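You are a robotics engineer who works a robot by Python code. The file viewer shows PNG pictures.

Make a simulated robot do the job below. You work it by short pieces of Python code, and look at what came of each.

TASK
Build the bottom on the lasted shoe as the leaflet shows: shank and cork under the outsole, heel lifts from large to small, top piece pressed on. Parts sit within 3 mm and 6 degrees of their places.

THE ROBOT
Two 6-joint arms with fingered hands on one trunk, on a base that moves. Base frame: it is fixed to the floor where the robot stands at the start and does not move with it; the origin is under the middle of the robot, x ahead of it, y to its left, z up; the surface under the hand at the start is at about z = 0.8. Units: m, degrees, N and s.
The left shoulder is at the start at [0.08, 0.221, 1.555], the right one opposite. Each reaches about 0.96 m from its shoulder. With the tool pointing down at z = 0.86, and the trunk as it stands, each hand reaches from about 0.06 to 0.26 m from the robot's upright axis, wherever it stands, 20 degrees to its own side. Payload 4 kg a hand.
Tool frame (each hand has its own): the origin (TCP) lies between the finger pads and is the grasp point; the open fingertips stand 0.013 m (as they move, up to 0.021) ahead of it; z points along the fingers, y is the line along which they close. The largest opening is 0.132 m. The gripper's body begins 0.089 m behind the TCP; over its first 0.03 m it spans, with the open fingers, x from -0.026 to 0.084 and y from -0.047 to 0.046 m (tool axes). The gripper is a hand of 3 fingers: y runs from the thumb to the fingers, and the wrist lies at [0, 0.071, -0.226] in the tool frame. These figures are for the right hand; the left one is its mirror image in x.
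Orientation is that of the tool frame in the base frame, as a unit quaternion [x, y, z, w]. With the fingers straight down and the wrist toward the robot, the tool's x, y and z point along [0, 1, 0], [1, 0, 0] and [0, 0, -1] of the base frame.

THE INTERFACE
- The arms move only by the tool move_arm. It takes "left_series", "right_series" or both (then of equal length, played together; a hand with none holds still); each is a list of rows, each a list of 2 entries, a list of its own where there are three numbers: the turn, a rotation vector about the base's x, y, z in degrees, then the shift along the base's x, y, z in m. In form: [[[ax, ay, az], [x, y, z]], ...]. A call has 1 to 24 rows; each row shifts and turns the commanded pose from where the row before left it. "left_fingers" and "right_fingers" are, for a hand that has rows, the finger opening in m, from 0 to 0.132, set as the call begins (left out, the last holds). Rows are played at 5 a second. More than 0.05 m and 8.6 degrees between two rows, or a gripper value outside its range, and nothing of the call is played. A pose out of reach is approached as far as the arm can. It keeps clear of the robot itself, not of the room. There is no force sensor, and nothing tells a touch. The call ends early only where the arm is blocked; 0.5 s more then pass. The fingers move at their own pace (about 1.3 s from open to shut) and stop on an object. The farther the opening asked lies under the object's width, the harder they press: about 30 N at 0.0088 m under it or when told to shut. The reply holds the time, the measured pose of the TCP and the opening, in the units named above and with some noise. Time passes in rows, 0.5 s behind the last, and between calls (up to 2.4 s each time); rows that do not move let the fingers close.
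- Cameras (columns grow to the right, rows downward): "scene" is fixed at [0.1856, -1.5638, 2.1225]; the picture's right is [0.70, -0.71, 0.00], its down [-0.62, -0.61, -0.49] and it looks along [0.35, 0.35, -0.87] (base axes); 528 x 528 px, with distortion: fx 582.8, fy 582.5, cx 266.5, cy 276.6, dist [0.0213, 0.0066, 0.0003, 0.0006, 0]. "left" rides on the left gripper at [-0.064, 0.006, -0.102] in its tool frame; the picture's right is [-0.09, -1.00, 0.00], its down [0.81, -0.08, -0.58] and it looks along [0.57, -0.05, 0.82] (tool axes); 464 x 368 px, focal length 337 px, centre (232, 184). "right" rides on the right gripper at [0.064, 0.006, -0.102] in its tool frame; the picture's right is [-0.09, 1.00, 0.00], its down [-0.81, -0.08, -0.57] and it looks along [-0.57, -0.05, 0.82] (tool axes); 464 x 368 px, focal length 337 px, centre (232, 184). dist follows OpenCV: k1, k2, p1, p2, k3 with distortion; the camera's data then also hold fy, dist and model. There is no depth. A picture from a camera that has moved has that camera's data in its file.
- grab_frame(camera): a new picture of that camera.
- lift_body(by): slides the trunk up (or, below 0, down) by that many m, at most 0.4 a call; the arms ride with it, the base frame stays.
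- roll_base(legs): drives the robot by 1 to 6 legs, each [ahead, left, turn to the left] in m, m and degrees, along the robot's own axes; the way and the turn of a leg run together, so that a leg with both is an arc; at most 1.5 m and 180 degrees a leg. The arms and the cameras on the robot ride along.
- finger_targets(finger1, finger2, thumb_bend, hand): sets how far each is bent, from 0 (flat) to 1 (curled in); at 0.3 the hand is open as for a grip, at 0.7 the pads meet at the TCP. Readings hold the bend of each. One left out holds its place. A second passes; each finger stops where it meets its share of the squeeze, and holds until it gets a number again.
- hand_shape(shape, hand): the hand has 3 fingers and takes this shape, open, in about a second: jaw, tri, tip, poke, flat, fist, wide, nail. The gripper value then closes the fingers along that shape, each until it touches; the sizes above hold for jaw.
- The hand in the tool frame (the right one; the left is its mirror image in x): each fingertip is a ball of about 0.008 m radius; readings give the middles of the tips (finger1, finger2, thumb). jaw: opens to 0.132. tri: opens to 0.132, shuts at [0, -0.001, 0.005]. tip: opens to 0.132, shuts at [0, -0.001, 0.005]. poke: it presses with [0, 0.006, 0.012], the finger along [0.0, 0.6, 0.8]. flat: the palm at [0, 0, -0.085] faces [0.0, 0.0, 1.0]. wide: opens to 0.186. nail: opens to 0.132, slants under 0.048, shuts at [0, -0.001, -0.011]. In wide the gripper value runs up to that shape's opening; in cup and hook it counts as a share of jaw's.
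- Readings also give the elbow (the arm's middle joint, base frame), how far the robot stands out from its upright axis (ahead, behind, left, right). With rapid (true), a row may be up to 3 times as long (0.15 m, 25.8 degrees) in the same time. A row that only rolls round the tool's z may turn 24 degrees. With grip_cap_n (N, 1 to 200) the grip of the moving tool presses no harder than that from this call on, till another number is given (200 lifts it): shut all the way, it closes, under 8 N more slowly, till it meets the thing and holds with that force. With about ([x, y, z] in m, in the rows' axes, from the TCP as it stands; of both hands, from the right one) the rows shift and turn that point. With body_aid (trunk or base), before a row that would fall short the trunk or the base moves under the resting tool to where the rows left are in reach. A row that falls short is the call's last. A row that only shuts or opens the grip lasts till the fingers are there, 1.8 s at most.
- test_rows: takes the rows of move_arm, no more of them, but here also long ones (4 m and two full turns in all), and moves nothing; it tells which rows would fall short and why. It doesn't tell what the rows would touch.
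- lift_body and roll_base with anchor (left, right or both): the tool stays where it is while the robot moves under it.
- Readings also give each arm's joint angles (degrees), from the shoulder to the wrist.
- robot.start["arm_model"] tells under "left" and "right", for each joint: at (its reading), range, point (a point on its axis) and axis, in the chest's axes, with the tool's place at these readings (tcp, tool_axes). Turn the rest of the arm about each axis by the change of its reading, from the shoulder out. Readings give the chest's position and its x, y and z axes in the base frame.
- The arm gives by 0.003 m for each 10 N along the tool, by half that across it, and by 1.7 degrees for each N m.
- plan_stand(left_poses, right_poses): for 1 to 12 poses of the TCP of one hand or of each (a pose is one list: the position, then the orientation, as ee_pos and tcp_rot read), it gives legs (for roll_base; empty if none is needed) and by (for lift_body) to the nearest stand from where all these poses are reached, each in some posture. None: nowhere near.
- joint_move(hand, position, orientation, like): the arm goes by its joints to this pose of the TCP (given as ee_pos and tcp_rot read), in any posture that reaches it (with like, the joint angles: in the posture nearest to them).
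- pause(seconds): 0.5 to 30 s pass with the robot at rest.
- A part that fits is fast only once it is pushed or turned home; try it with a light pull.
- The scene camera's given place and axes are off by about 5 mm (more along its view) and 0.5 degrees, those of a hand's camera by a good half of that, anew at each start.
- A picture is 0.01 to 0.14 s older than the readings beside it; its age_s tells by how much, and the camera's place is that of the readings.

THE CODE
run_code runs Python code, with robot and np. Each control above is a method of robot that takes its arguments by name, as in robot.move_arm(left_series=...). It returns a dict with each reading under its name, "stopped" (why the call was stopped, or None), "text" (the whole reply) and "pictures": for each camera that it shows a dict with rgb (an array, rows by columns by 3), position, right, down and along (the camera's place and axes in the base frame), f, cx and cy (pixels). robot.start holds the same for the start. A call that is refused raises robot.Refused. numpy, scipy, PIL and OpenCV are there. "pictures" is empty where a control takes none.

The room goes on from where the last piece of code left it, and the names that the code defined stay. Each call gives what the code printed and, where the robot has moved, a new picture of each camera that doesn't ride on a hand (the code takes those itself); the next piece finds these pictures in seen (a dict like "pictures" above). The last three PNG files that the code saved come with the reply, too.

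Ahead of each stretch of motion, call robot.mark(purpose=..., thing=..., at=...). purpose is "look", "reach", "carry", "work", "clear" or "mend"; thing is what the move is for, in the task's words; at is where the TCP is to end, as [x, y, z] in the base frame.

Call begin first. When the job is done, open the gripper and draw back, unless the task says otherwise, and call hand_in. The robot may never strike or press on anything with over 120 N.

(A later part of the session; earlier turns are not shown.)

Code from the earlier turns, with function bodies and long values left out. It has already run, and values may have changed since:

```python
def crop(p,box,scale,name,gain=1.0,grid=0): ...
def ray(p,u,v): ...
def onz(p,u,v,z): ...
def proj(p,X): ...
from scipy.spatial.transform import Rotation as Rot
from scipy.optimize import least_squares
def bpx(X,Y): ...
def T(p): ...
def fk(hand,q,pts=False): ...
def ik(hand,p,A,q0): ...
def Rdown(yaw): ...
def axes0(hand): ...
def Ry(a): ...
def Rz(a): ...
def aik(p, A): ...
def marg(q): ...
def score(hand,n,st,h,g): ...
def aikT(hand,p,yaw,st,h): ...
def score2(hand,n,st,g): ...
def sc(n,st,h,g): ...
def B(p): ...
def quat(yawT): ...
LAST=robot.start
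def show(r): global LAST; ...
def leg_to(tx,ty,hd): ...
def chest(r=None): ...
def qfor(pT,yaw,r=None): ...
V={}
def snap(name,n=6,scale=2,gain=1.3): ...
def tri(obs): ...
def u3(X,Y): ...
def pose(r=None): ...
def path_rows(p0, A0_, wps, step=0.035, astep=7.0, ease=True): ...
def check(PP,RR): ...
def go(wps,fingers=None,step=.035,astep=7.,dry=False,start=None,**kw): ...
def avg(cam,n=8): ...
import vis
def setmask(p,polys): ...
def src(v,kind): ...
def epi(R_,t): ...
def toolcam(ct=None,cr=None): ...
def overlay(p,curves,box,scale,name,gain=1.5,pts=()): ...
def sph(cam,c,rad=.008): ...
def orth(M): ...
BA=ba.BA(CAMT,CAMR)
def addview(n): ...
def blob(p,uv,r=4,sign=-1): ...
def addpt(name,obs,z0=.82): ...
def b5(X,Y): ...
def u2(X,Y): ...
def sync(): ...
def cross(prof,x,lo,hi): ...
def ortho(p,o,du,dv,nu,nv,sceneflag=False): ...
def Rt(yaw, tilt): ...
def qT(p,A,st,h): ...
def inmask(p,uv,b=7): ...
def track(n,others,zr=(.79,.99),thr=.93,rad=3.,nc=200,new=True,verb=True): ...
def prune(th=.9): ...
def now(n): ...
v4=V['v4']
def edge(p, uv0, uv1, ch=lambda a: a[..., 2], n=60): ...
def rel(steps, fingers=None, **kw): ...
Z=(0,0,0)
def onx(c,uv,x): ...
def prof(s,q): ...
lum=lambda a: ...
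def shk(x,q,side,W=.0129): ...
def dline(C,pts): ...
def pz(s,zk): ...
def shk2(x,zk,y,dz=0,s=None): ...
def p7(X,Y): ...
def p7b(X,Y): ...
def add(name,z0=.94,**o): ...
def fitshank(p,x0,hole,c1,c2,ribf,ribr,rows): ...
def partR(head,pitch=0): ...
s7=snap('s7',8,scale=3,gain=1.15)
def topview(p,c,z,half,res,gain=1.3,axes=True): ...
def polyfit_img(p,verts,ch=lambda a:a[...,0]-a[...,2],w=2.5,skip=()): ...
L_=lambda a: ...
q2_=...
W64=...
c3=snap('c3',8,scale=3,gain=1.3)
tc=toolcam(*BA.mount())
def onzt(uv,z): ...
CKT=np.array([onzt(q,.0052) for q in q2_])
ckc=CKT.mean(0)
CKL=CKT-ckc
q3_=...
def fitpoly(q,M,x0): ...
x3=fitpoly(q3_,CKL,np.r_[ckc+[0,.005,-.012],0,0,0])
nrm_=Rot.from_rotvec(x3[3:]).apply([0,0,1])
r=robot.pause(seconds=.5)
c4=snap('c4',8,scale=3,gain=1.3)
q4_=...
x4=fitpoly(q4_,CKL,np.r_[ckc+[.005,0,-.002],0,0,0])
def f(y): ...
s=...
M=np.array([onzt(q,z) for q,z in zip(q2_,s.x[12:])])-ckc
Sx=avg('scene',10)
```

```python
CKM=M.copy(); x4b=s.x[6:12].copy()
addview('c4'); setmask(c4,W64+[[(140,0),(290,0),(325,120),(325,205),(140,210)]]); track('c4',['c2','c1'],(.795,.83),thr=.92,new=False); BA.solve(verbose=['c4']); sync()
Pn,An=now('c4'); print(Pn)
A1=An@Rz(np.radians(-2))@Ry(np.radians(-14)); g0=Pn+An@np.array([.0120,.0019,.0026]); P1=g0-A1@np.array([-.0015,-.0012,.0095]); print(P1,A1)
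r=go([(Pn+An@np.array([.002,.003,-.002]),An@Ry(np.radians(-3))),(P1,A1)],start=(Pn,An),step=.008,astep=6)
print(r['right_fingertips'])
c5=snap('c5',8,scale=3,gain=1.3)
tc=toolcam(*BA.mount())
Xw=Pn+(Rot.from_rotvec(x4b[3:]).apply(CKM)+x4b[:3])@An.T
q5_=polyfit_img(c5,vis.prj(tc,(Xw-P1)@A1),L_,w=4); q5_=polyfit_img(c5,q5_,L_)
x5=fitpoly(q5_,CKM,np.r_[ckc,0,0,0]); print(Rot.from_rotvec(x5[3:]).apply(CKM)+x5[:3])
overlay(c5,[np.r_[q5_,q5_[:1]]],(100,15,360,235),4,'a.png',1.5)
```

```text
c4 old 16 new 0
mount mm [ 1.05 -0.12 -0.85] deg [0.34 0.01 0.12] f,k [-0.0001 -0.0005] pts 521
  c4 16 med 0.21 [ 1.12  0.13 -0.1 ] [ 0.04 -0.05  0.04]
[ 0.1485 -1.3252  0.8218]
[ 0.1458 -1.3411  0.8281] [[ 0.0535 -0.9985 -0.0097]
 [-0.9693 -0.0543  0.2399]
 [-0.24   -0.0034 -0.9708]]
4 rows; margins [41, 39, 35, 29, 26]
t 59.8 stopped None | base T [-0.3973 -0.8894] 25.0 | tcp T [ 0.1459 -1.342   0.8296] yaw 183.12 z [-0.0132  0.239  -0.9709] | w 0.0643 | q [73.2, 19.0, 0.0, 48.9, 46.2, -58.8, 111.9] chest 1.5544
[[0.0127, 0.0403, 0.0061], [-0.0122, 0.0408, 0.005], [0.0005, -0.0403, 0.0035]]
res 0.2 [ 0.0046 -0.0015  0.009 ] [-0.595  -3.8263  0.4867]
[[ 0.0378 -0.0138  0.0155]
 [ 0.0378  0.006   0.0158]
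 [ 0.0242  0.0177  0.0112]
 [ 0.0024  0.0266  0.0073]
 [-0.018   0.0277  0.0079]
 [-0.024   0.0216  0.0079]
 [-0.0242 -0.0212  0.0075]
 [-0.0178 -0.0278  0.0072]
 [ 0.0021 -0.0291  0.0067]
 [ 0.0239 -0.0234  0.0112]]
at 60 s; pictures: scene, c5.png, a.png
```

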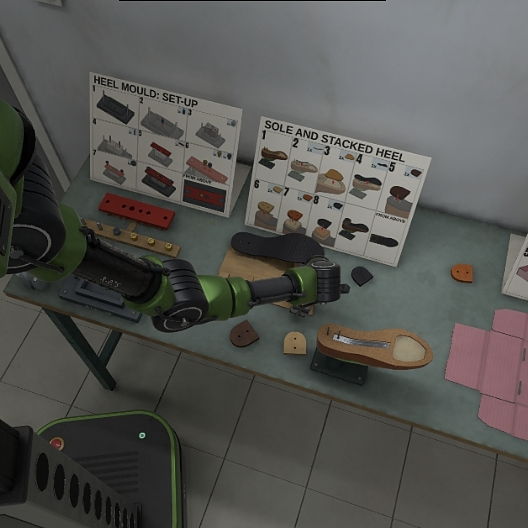

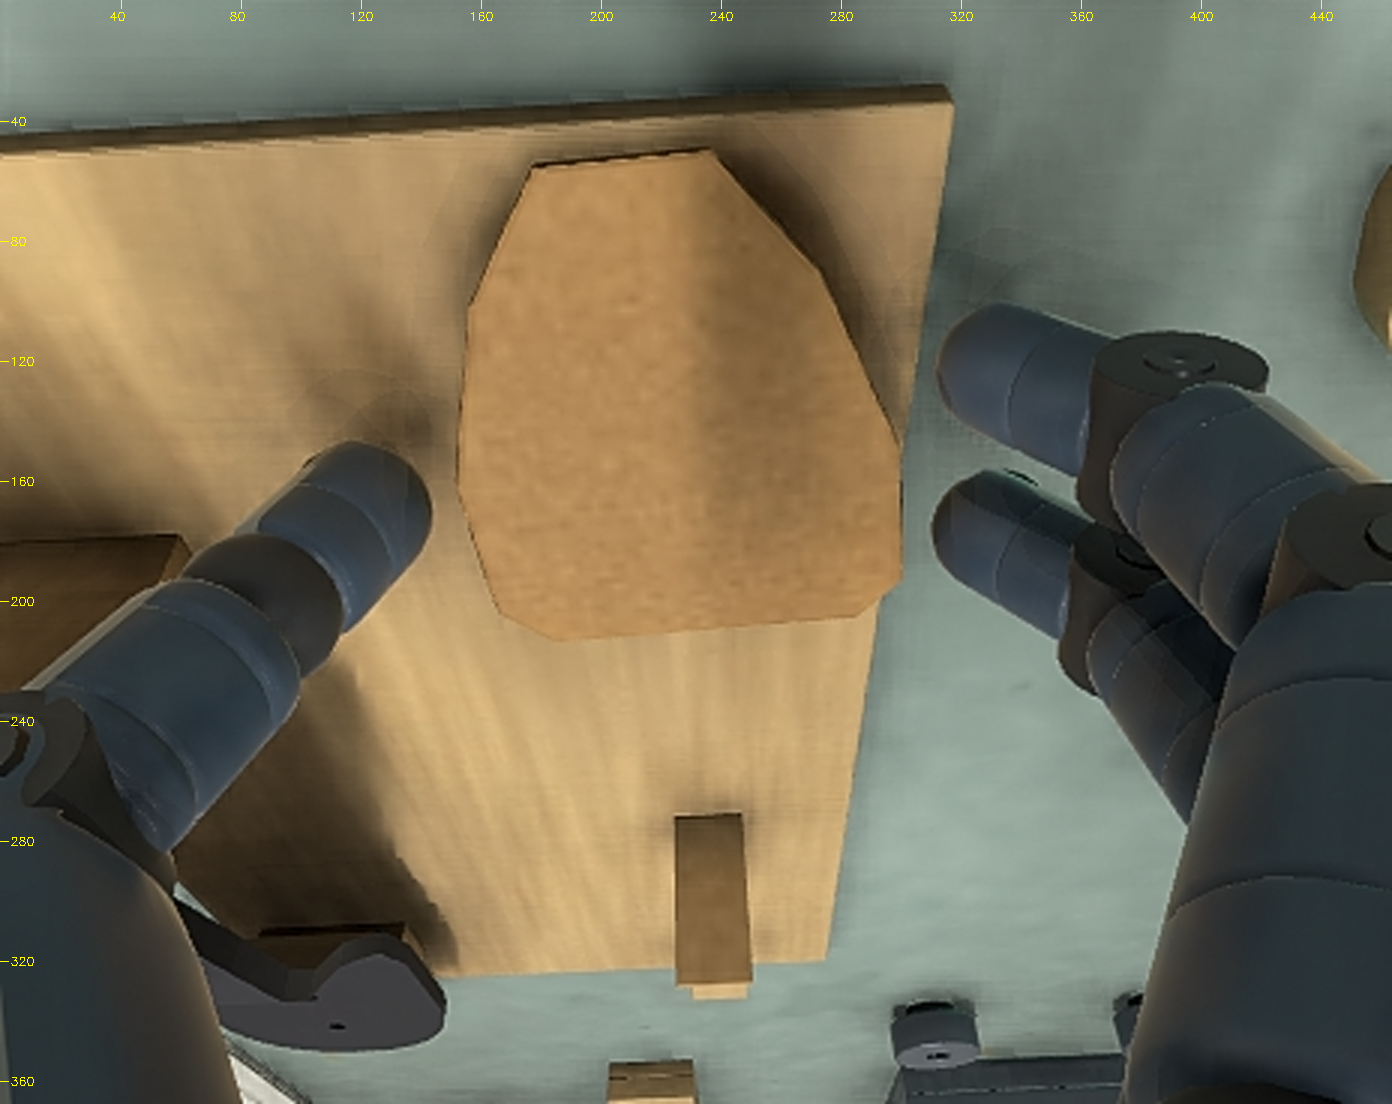

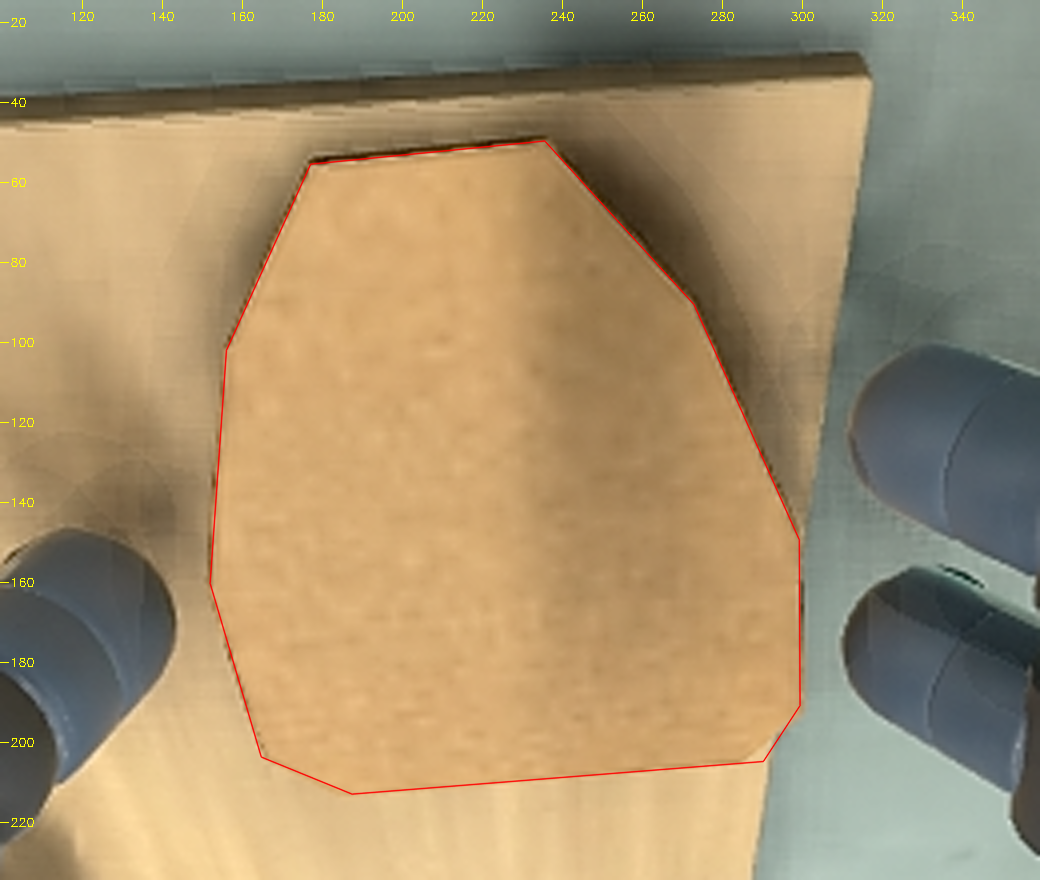

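```python
def ckpose(p,x0,w=4):
    q=vis.prj(tc,Rot.from_rotvec(x0[3:]).apply(CKM)+x0[:3]); q=polyfit_img(p,q,L_,w=w); q=polyfit_img(p,q,L_)
    x=fitpoly(q,CKM,x0); print((Rot.from_rotvec(x[3:]).apply(CKM)+x[:3])[[1,3,4,7,8]]); return x,q
r=rel([Z,Z,Z],fingers=.052,grip_cap_n=3); print(r['right_fingertips'])
c6=snap('c6',6,scale=3,gain=1.3)
x6c,q=ckpose(c6,x5,6)
```

```text
t 61.5 stopped None | base T [-0.3973 -0.8894] 25.0 | tcp T [ 0.146  -1.3424  0.8295] yaw 183.14 z [-0.016   0.2395 -0.9708] | w 0.0511 | q [73.2, 19.1, 0.0, 48.8, 46.2, -58.8, 111.9] chest 1.5544
[[0.0124, 0.0331, 0.0054], [-0.0117, 0.0356, 0.0063], [0.0004, -0.0344, 0.0052]]
res 0.26 [ 0.0043 -0.0008  0.0097] [ 1.0671 -3.7464  0.7807]
[[ 0.0372  0.0076  0.0164]
 [ 0.0013  0.0272  0.0081]
 [-0.0192  0.0278  0.0087]
 [-0.0173 -0.0278  0.0077]
 [ 0.0026 -0.0285  0.0072]]
at 62 s; pictures: scene, c6.png
```

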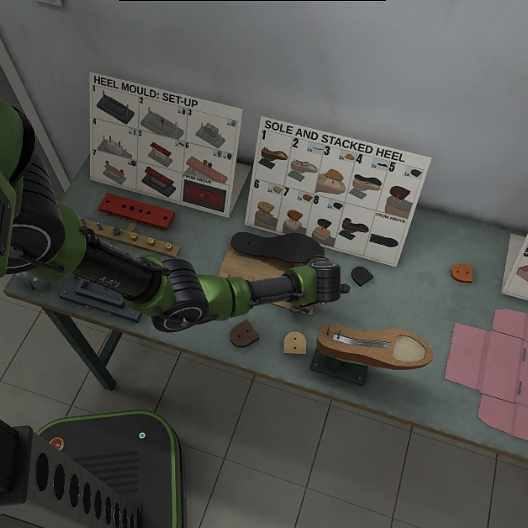

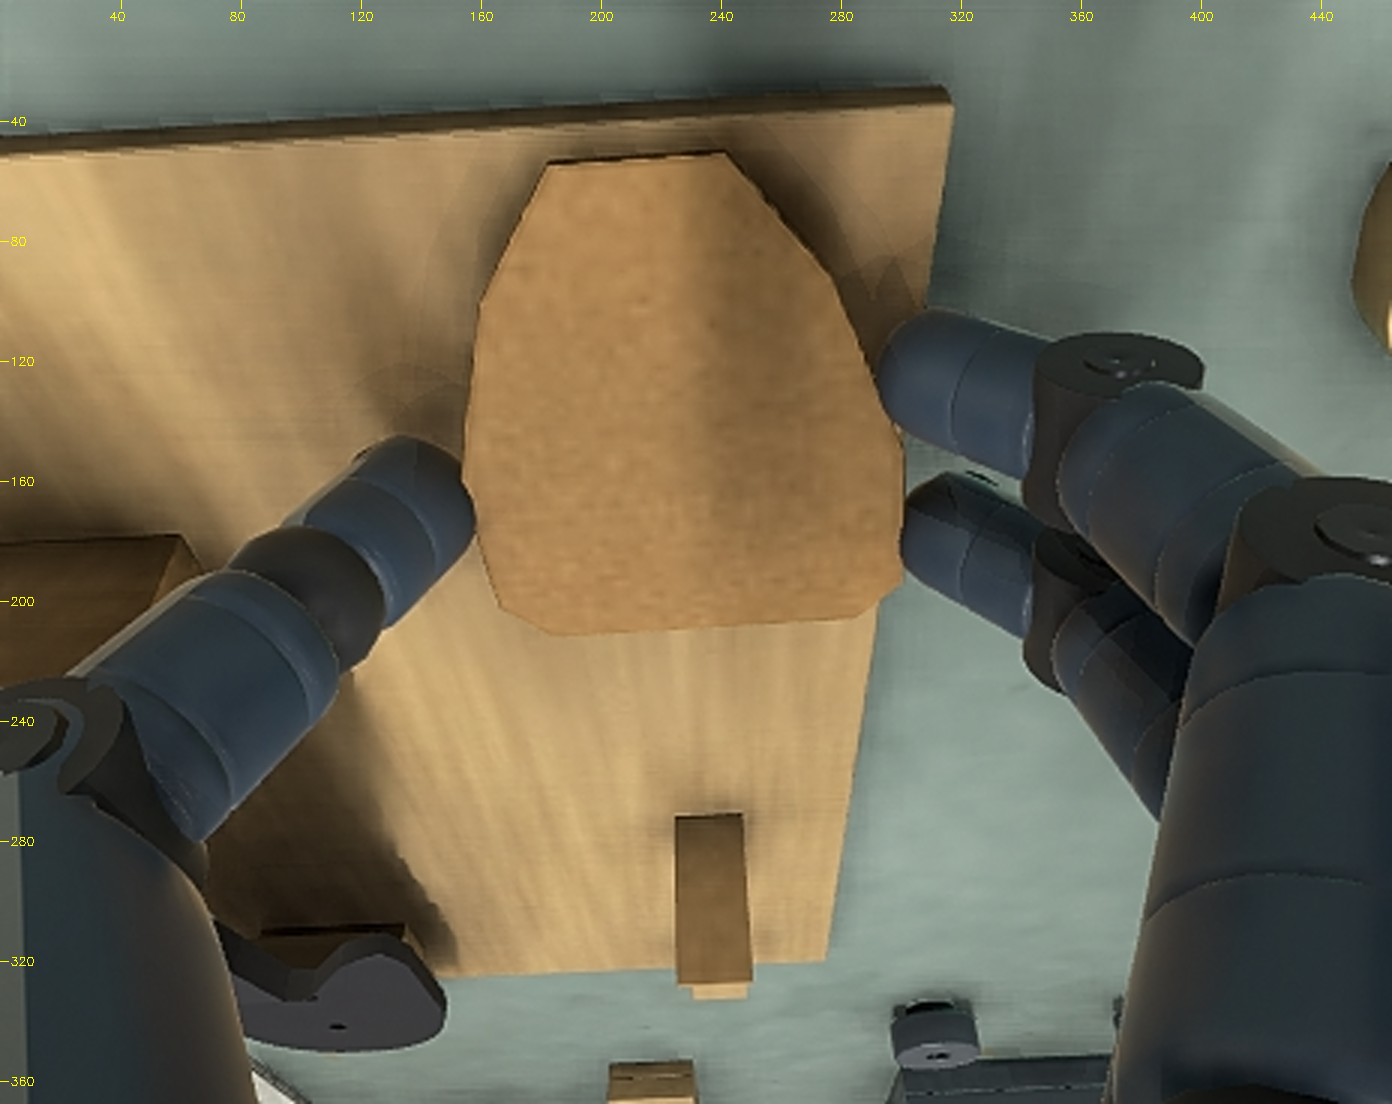

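```python
robot.mark(purpose='carry',thing='cork',at=B((.021,-1.608,.985)).tolist())
r=rel([(0,0,.003),(0,0,.005)]); print(r['right_fingertips'])
c7=snap('c7',6,scale=3,gain=1.3)
x7c,q=ckpose(c7,x6c,6)
```

```text
t 62.5 stopped None | base T [-0.3973 -0.8894] 25.0 | tcp T [ 0.1457 -1.3413  0.8371] yaw 183.13 z [-0.0149  0.2379 -0.9712] | w 0.0512 | q [73.2, 18.2, 0.0, 51.6, 45.4, -60.0, 113.4] chest 1.5544
[[0.012, 0.0339, 0.0056], [-0.0117, 0.0356, 0.0063], [0.0004, -0.0344, 0.0052]]
res 0.33 [ 0.0043 -0.0008  0.0102] [ 1.0191 -6.0152  1.1073]
[[ 0.0369  0.0076  0.0183]
 [ 0.0014  0.0273  0.0087]
 [-0.0191  0.0278  0.0085]
 [-0.0172 -0.0277  0.0073]
 [ 0.0026 -0.0284  0.0075]]
at 63 s; pictures: scene, c7.png
```

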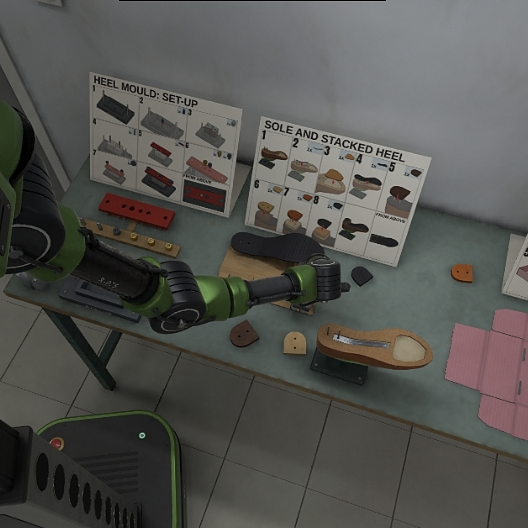

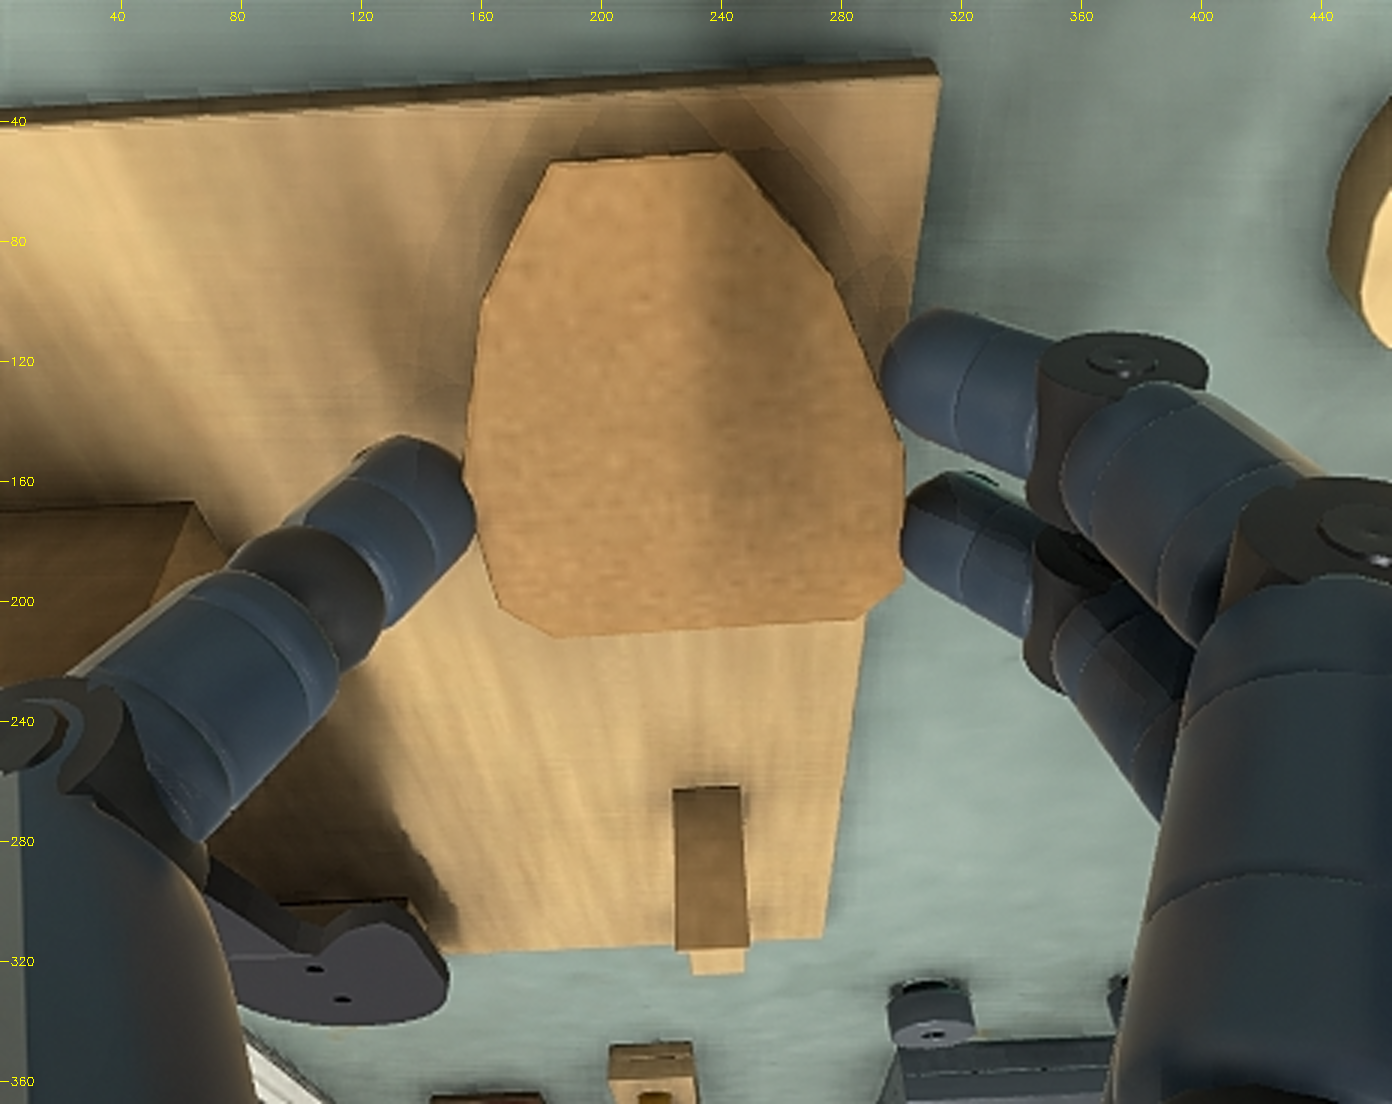

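```python
r=rel([Z,Z],fingers=.0485,grip_cap_n=3); print(r['right_fingertips'])
c8=snap('c8',6,scale=3,gain=1.3)
x8c,q=ckpose(c8,x7c,5)
r=robot.pause(seconds=1.0); show(r); print(r['right_fingertips'])
c9=snap('c9',6,scale=3,gain=1.3)
x9c,q=ckpose(c9,x8c,5)
```

```text
t 63.1 stopped None | base T [-0.3973 -0.8894] 25.0 | tcp T [ 0.1456 -1.3413  0.8371] yaw 183.14 z [-0.016   0.2395 -0.9708] | w 0.0515 | q [73.2, 18.2, 0.0, 51.6, 45.4, -60.1, 113.4] chest 1.5544
[[0.0119, 0.0326, 0.0044], [-0.0121, 0.0352, 0.0046], [-0.0005, -0.033, 0.0047]]
res 0.33 [ 0.0043 -0.0009  0.0087] [ 1.6789 -3.8063  0.6342]
[[ 0.0372  0.0079  0.0155]
 [ 0.0011  0.0271  0.007 ]
 [-0.0194  0.0274  0.0076]
 [-0.0169 -0.0281  0.0068]
 [ 0.0029 -0.0286  0.0063]]
t 64.1 stopped None | base T [-0.3973 -0.8894] 25.0 | tcp T [ 0.1456 -1.3413  0.8371] yaw 183.14 z [-0.016   0.2395 -0.9708] | w 0.0515 | q [73.2, 18.2, 0.0, 51.6, 45.4, -60.1, 113.4] chest 1.5544
[[0.0119, 0.0326, 0.0044], [-0.0121, 0.0352, 0.0046], [-0.0005, -0.033, 0.0047]]
res 0.39 [ 0.0043 -0.0008  0.009 ] [ 1.6616 -4.2132  1.1118]
[[ 0.0371  0.008   0.0161]
 [ 0.001   0.0272  0.0076]
 [-0.0195  0.0276  0.008 ]
 [-0.017  -0.028   0.0068]
 [ 0.0029 -0.0285  0.0064]]
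at 64 s; pictures: scene, c8.png, c9.png
```

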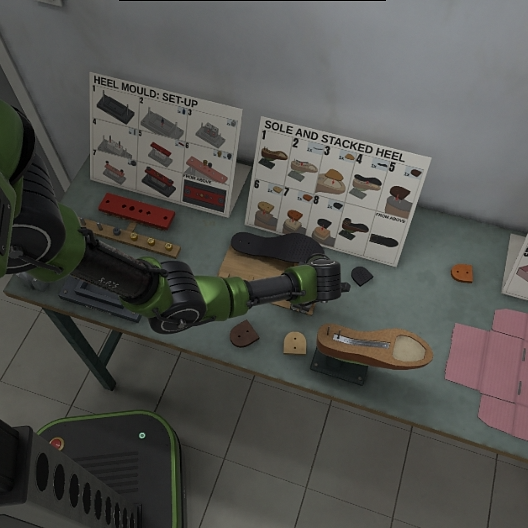

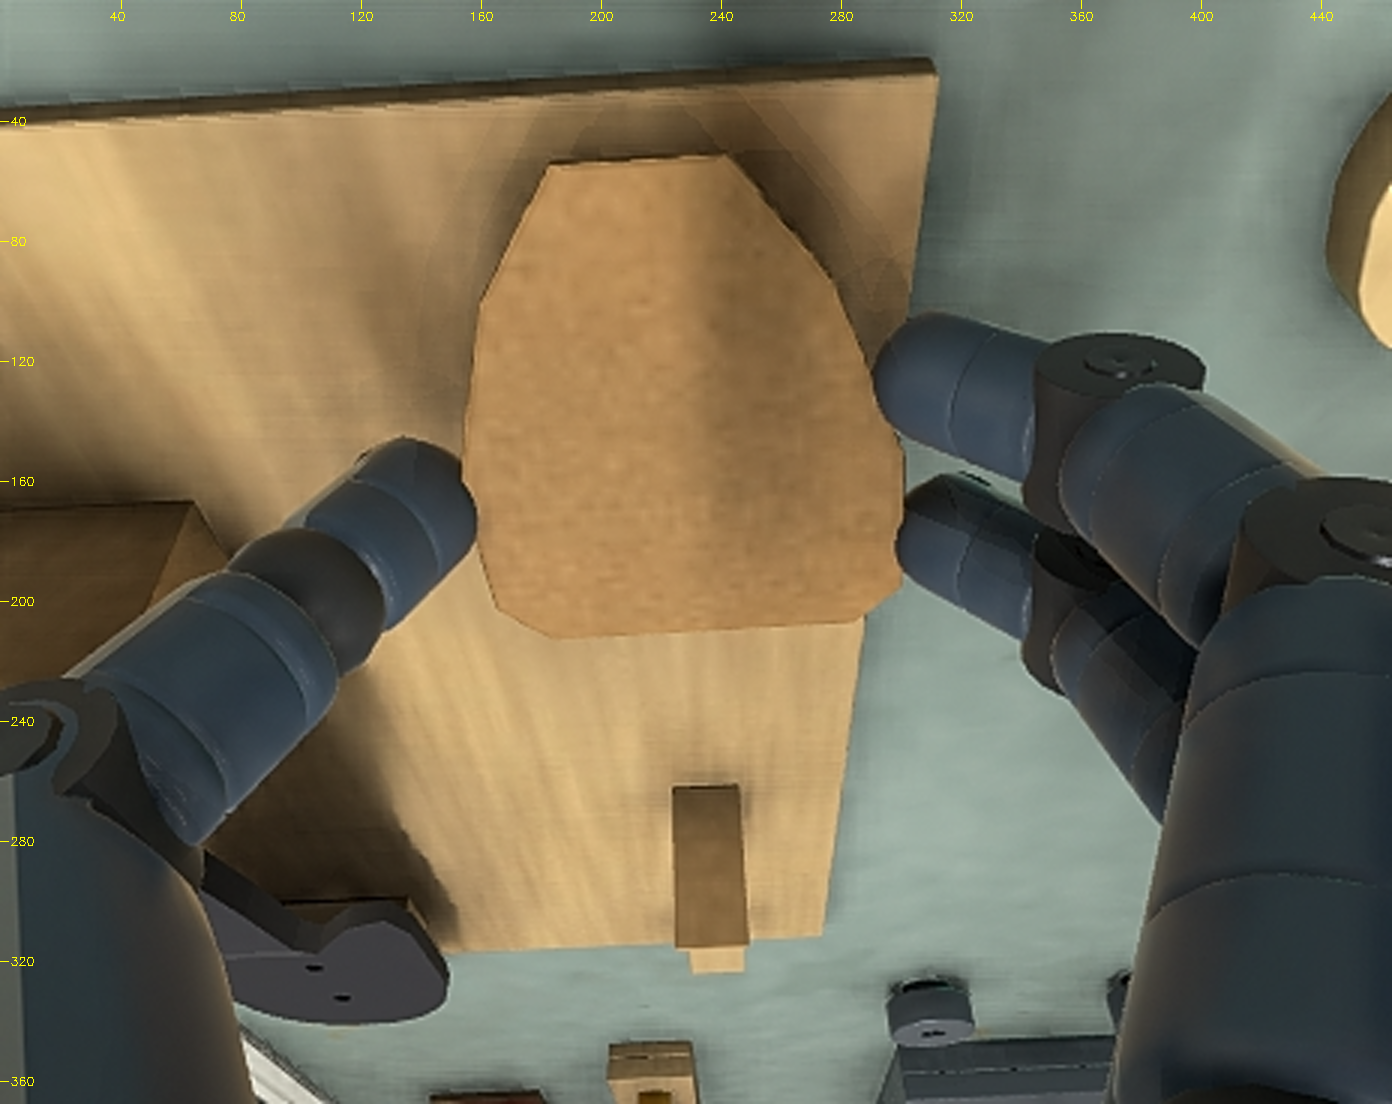

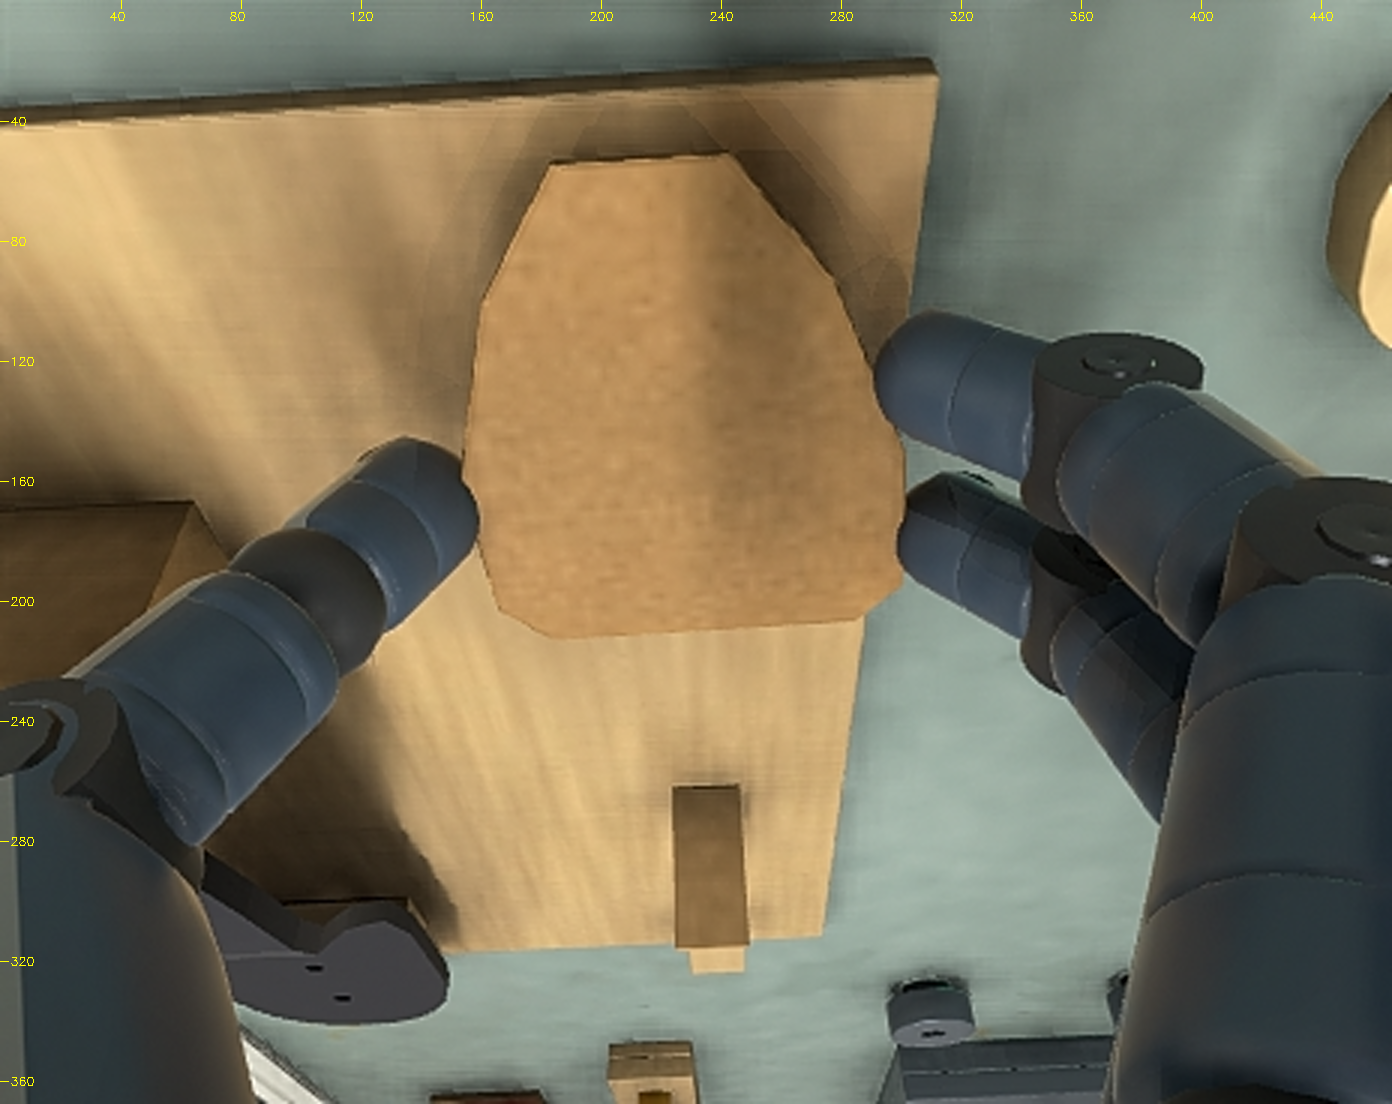

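```python
rearmid=(CKM[5]+CKM[6])/2
def cktarget(x,pos,yaw):
    Rc_=Rot.from_rotvec(x[3:]).as_matrix(); At=Rdown(yaw)@Rc_.T
    return np.array(pos)-At@(Rc_@rearmid+x[:3]),At
Pt,At=cktarget(x9c,(.018,-1.5805,.972+.025),180.75); print(Pt,At)
r=go([((.140,-1.36,.90),Rt(183,-11)),((.10,-1.48,1.005),Rt(181,-2)),(Pt+[.012,.015,.012],At),(Pt,At)],step=.032,astep=5)
c10=snap('c10',8,scale=3,gain=1.2); addview('c10'); print(r['right_fingertips'])
```

```text
[ 0.019  -1.6043  1.0063] [[ 0.0435 -0.9989 -0.0184]
 [-0.9964 -0.042  -0.0737]
 [ 0.0729  0.0215 -0.9971]]
13 rows; margins [29, 34, 33, 33, 31, 29, 27, 25, 23, 20, 17, 15, 12, 11]
t 67.2 stopped None | base T [-0.3973 -0.8894] 25.0 | tcp T [ 0.0199 -1.606   1.006 ] yaw 182.47 z [-0.0133 -0.0708 -0.9974] | w 0.0515 | q [96.2, 30.3, 0.0, 63.3, 36.8, -79.7, 102.4] chest 1.5561
[[0.0119, 0.0326, 0.0044], [-0.0121, 0.0352, 0.0046], [-0.0005, -0.033, 0.0047]]
at 67 s; pictures: scene, c10.png
```

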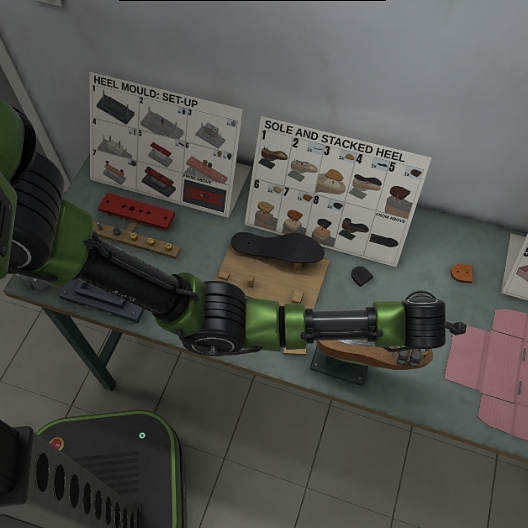

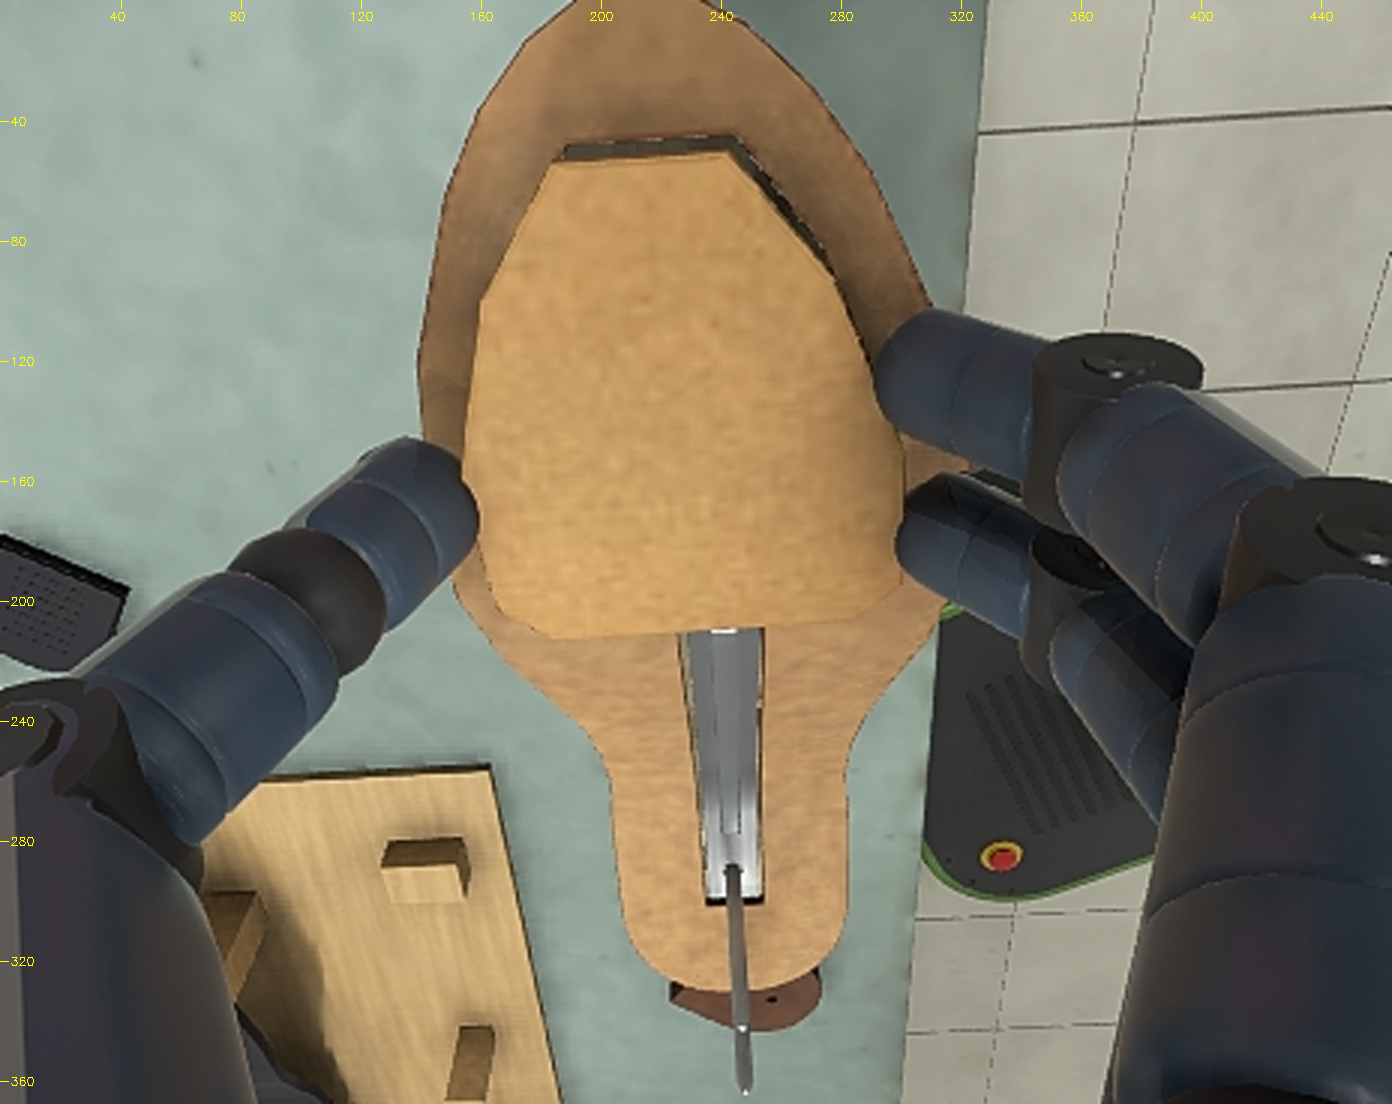

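```python
overlay(c10,[],(170,30,300,110),9,'a.png',1.8)
overlay(c10,[],(215,270,280,368),10,'b.png',1.2)
overlay(s7,[],(130,0,290,45),8,'c.png',1.3)
```

```text
at 67 s; pictures: a.png, b.png, c.png
```

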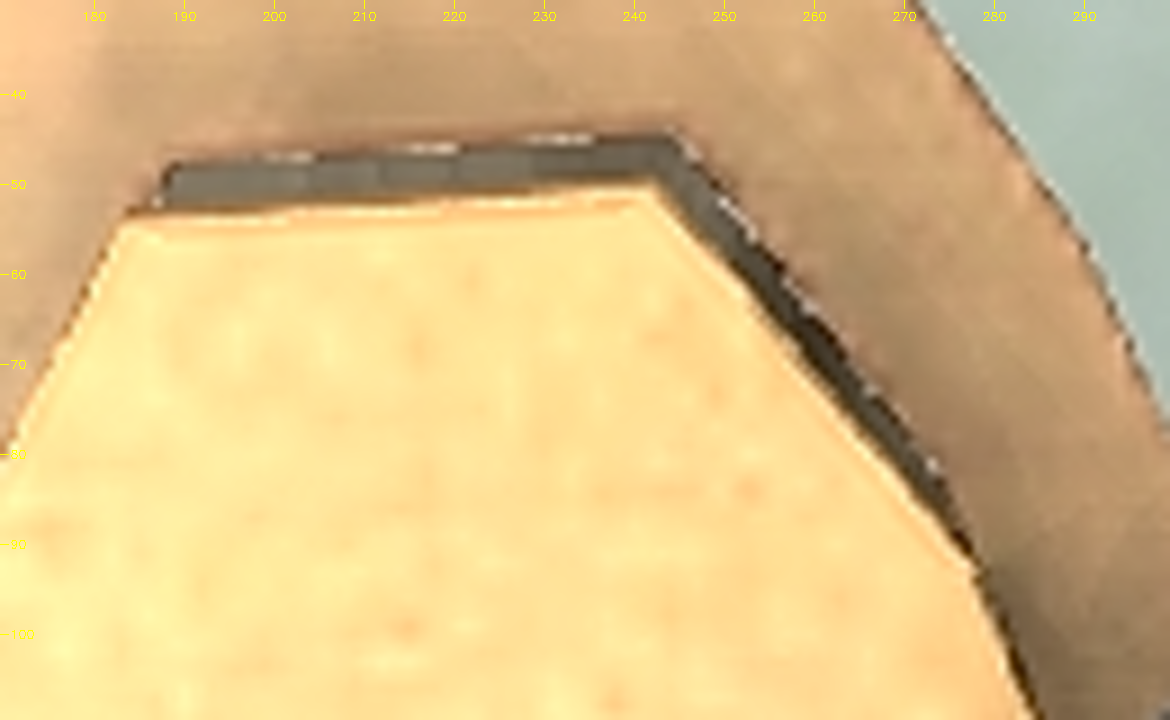

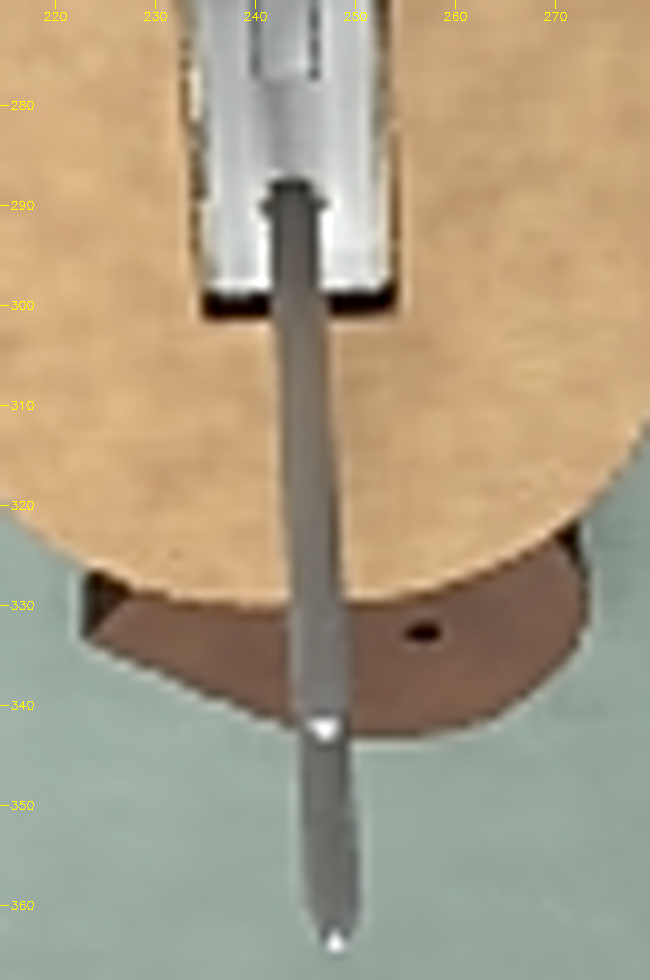

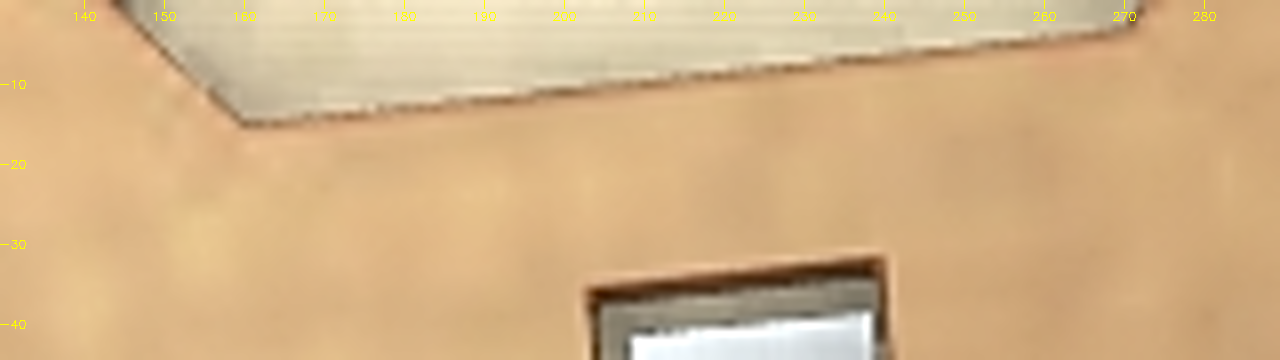

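```python
setmask(c10,[[(0,225),(70,175),(125,140),(150,140),(155,90),(178,40),(250,40),(300,98),(410,105),(464,150),(464,368),(298,368),(305,215),(165,220),(125,225),(65,295),(88,368),(0,368)],[(322,0),(464,0),(464,160),(315,160)],[(222,205),(258,205),(258,368),(235,368)]])
add('pinF',c10=(246.9,342.2,.3)); add('pinR',c10=(248.0,363.6,.3)); add('gRL',c10=(234.7,301.5,.4)); add('gRR',c10=(254.3,300.8,.4)); add('brown1',c10=(256.7,332.7,.25)); add('boardB',c10=(*u3(490,771),.5))
add('cav1',s7=(271.3,3.3,.4)); add('cav2',s7=(160.0,15.4,.3))
add('cav3',.968,c10=(188.3,47.0,.4),S=(*bpx(1328,778),.8)); add('cav4',.968,c10=(244.5,43.7,.4))
BA.extra+=[(('cav1','cav2'),lambda a,b:(a-b)[2:]/.0002),(('cav1','gFR'),lambda a,b:((a-b)[2:]-.0018)/.0008),(('cav3','cav1'),lambda a,b:((a-b)[2:]+.0038)/.001)]
track('c10',['s7','s3','s2'],(.795,.98),thr=.92); BA.solve(verbose=False); prune(); BA.solve(verbose=['c10']); sync()
BA.X['cav4']=onz(c10,244.5,43.7,BA.X['cav3'][2])
for k in ('pinF','pinR','gRL','gRR','brown1','boardB','cav3'): print(k,BA.X[k],BA.res[('c10',k)].round(1))
CAV=np.array([BA.X[k] for k in ('cav3','cav4','cav1','cav2')]); print(CAV)
tc=toolcam(*BA.mount())
L_=lambda a:a[...,0]+.0*a[...,2]
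d=[]
for uv in vis.corners(c9,60,.001,8) if 'mask' in c9 else []: pass
q=vis.prj(tc,Rot.from_rotvec(x9c[3:]).apply(CKM)+x9c[:3]); print(q[[0,1,2,6]])
x10c,q=ckpose(c10,x9c,2.5); print(q[[0,1,2,6]])
Pn,An=now('c10'); Wc=Pn+(Rot.from_rotvec(x9c[3:]).apply(CKM)+x9c[:3])@An.T; print(Wc[[0,1,5,6]]); print((CAV-Wc[[0,1,5,6]])*1e3)
```

```text
c10 old 12 new 24
mount mm [ 0.98 -0.06 -1.03] deg [0.32 0.02 0.15] f,k [-0.0002 -0.0003] pts 545
  c10 41 med 0.16 [ 0.46 -0.35  0.38] [0.03 0.03 0.01]
pinF [ 0.0162 -1.461   0.977 ] [-0.1  0.1]
pinR [ 0.016  -1.4369  0.9771] [-0.1  0.2]
gRL [ 0.0238 -1.4498  0.9344] [-0.1  0.2]
gRR [ 0.0085 -1.4498  0.9344] [-0.2 -0. ]
brown1 [-0.0006 -1.2286  0.8061] [-0. -0.]
boardB [ 0.1126 -1.3795  0.8022] [ 0.  -0.1]
cav3 [ 0.0342 -1.6429  0.9694] [ 0. -0.]
[[ 0.0342 -1.6429  0.9694]
 [ 0.0117 -1.6429  0.9694]
 [-0.0042 -1.5782  0.9732]
 [ 0.0408 -1.5781  0.9732]]
[[182.9623  54.1704]
 [241.3923  50.5532]
 [276.8222  92.5138]
 [183.4442 212.4682]]
res 0.53 [ 0.0042 -0.0007  0.0091] [ 1.936  -4.5017  1.5855]
[[ 0.037   0.0082  0.0165]
 [ 0.0008  0.0273  0.0079]
 [-0.0196  0.0275  0.0083]
 [-0.0169 -0.028   0.0066]
 [ 0.003  -0.0284  0.0063]]
[[183.4153  54.0629]
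 [242.1412  50.0548]
 [276.9958  91.7871]
 [185.6748 212.7277]]
[[ 0.0335 -1.6442  0.9933]
 [ 0.0137 -1.6443  0.9931]
 [-0.0021 -1.5822  0.9971]
 [ 0.0407 -1.5818  0.9973]]
[[  0.6744   1.3401 -23.8637]
 [ -2.0946   1.3788 -23.6637]
 [ -2.0482   3.9324 -23.9081]
 [  0.0876   3.7081 -24.1458]]
at 67 s; pictures: none, as the robot has not moved
```

```python
r=rel([(-.0009,.0026,-.008),(0,0,-.0055)])
c11=snap('c11',8,scale=3,gain=1.2); addview('c11'); c11['mask']=c10['mask']
track('c11',['c10'],(.795,.98),thr=.92); BA.solve(verbose=False); prune(); BA.solve(verbose=['c11']); sync()
Pn,An=now('c11'); tc=toolcam(*BA.mount()); Wc=Pn+(Rot.from_rotvec(x9c[3:]).apply(CKM)+x9c[:3])@An.T
BA.X['cav4']=onz(c10,244.5,43.7,BA.X['cav3'][2]); CAV=np.array([BA.X[k] for k in ('cav3','cav4','cav1','cav2')]); print((CAV-Wc[[0,1,5,6]])*1e3)
overlay(c11,[],(140,25,320,130),7,'a.png',1.8,pts=list(vis.prj(c11,CAV[:2]))+list(vis.prj(c11,Wc[[0,1,2,9]])))
```

```text
t 67.9 stopped None | base T [-0.3973 -0.8894] 25.0 | tcp T [ 0.0172 -1.6032  0.9937] yaw 182.47 z [-0.0122 -0.0725 -0.9973] | w 0.0515 | q [96.3, 29.9, 0.0, 61.9, 37.0, -78.1, 101.2] chest 1.5561
c11 old 25 new 87
mount mm [ 1.   -0.   -1.16] deg [0.33 0.02 0.17] f,k [-0.0001 -0.0003] pts 626
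  c11 104 med 0.08 [ 0.61 -0.66  0.06] [ 0.01  0.05 -0.  ]
[[  2.9793  -0.4721 -10.8398]
 [  0.2516  -0.438  -10.6571]
 [  0.3177   1.9521 -10.7601]
 [  2.3965   1.7429 -10.9597]]
at 68 s; pictures: scene, c11.png, a.png
```

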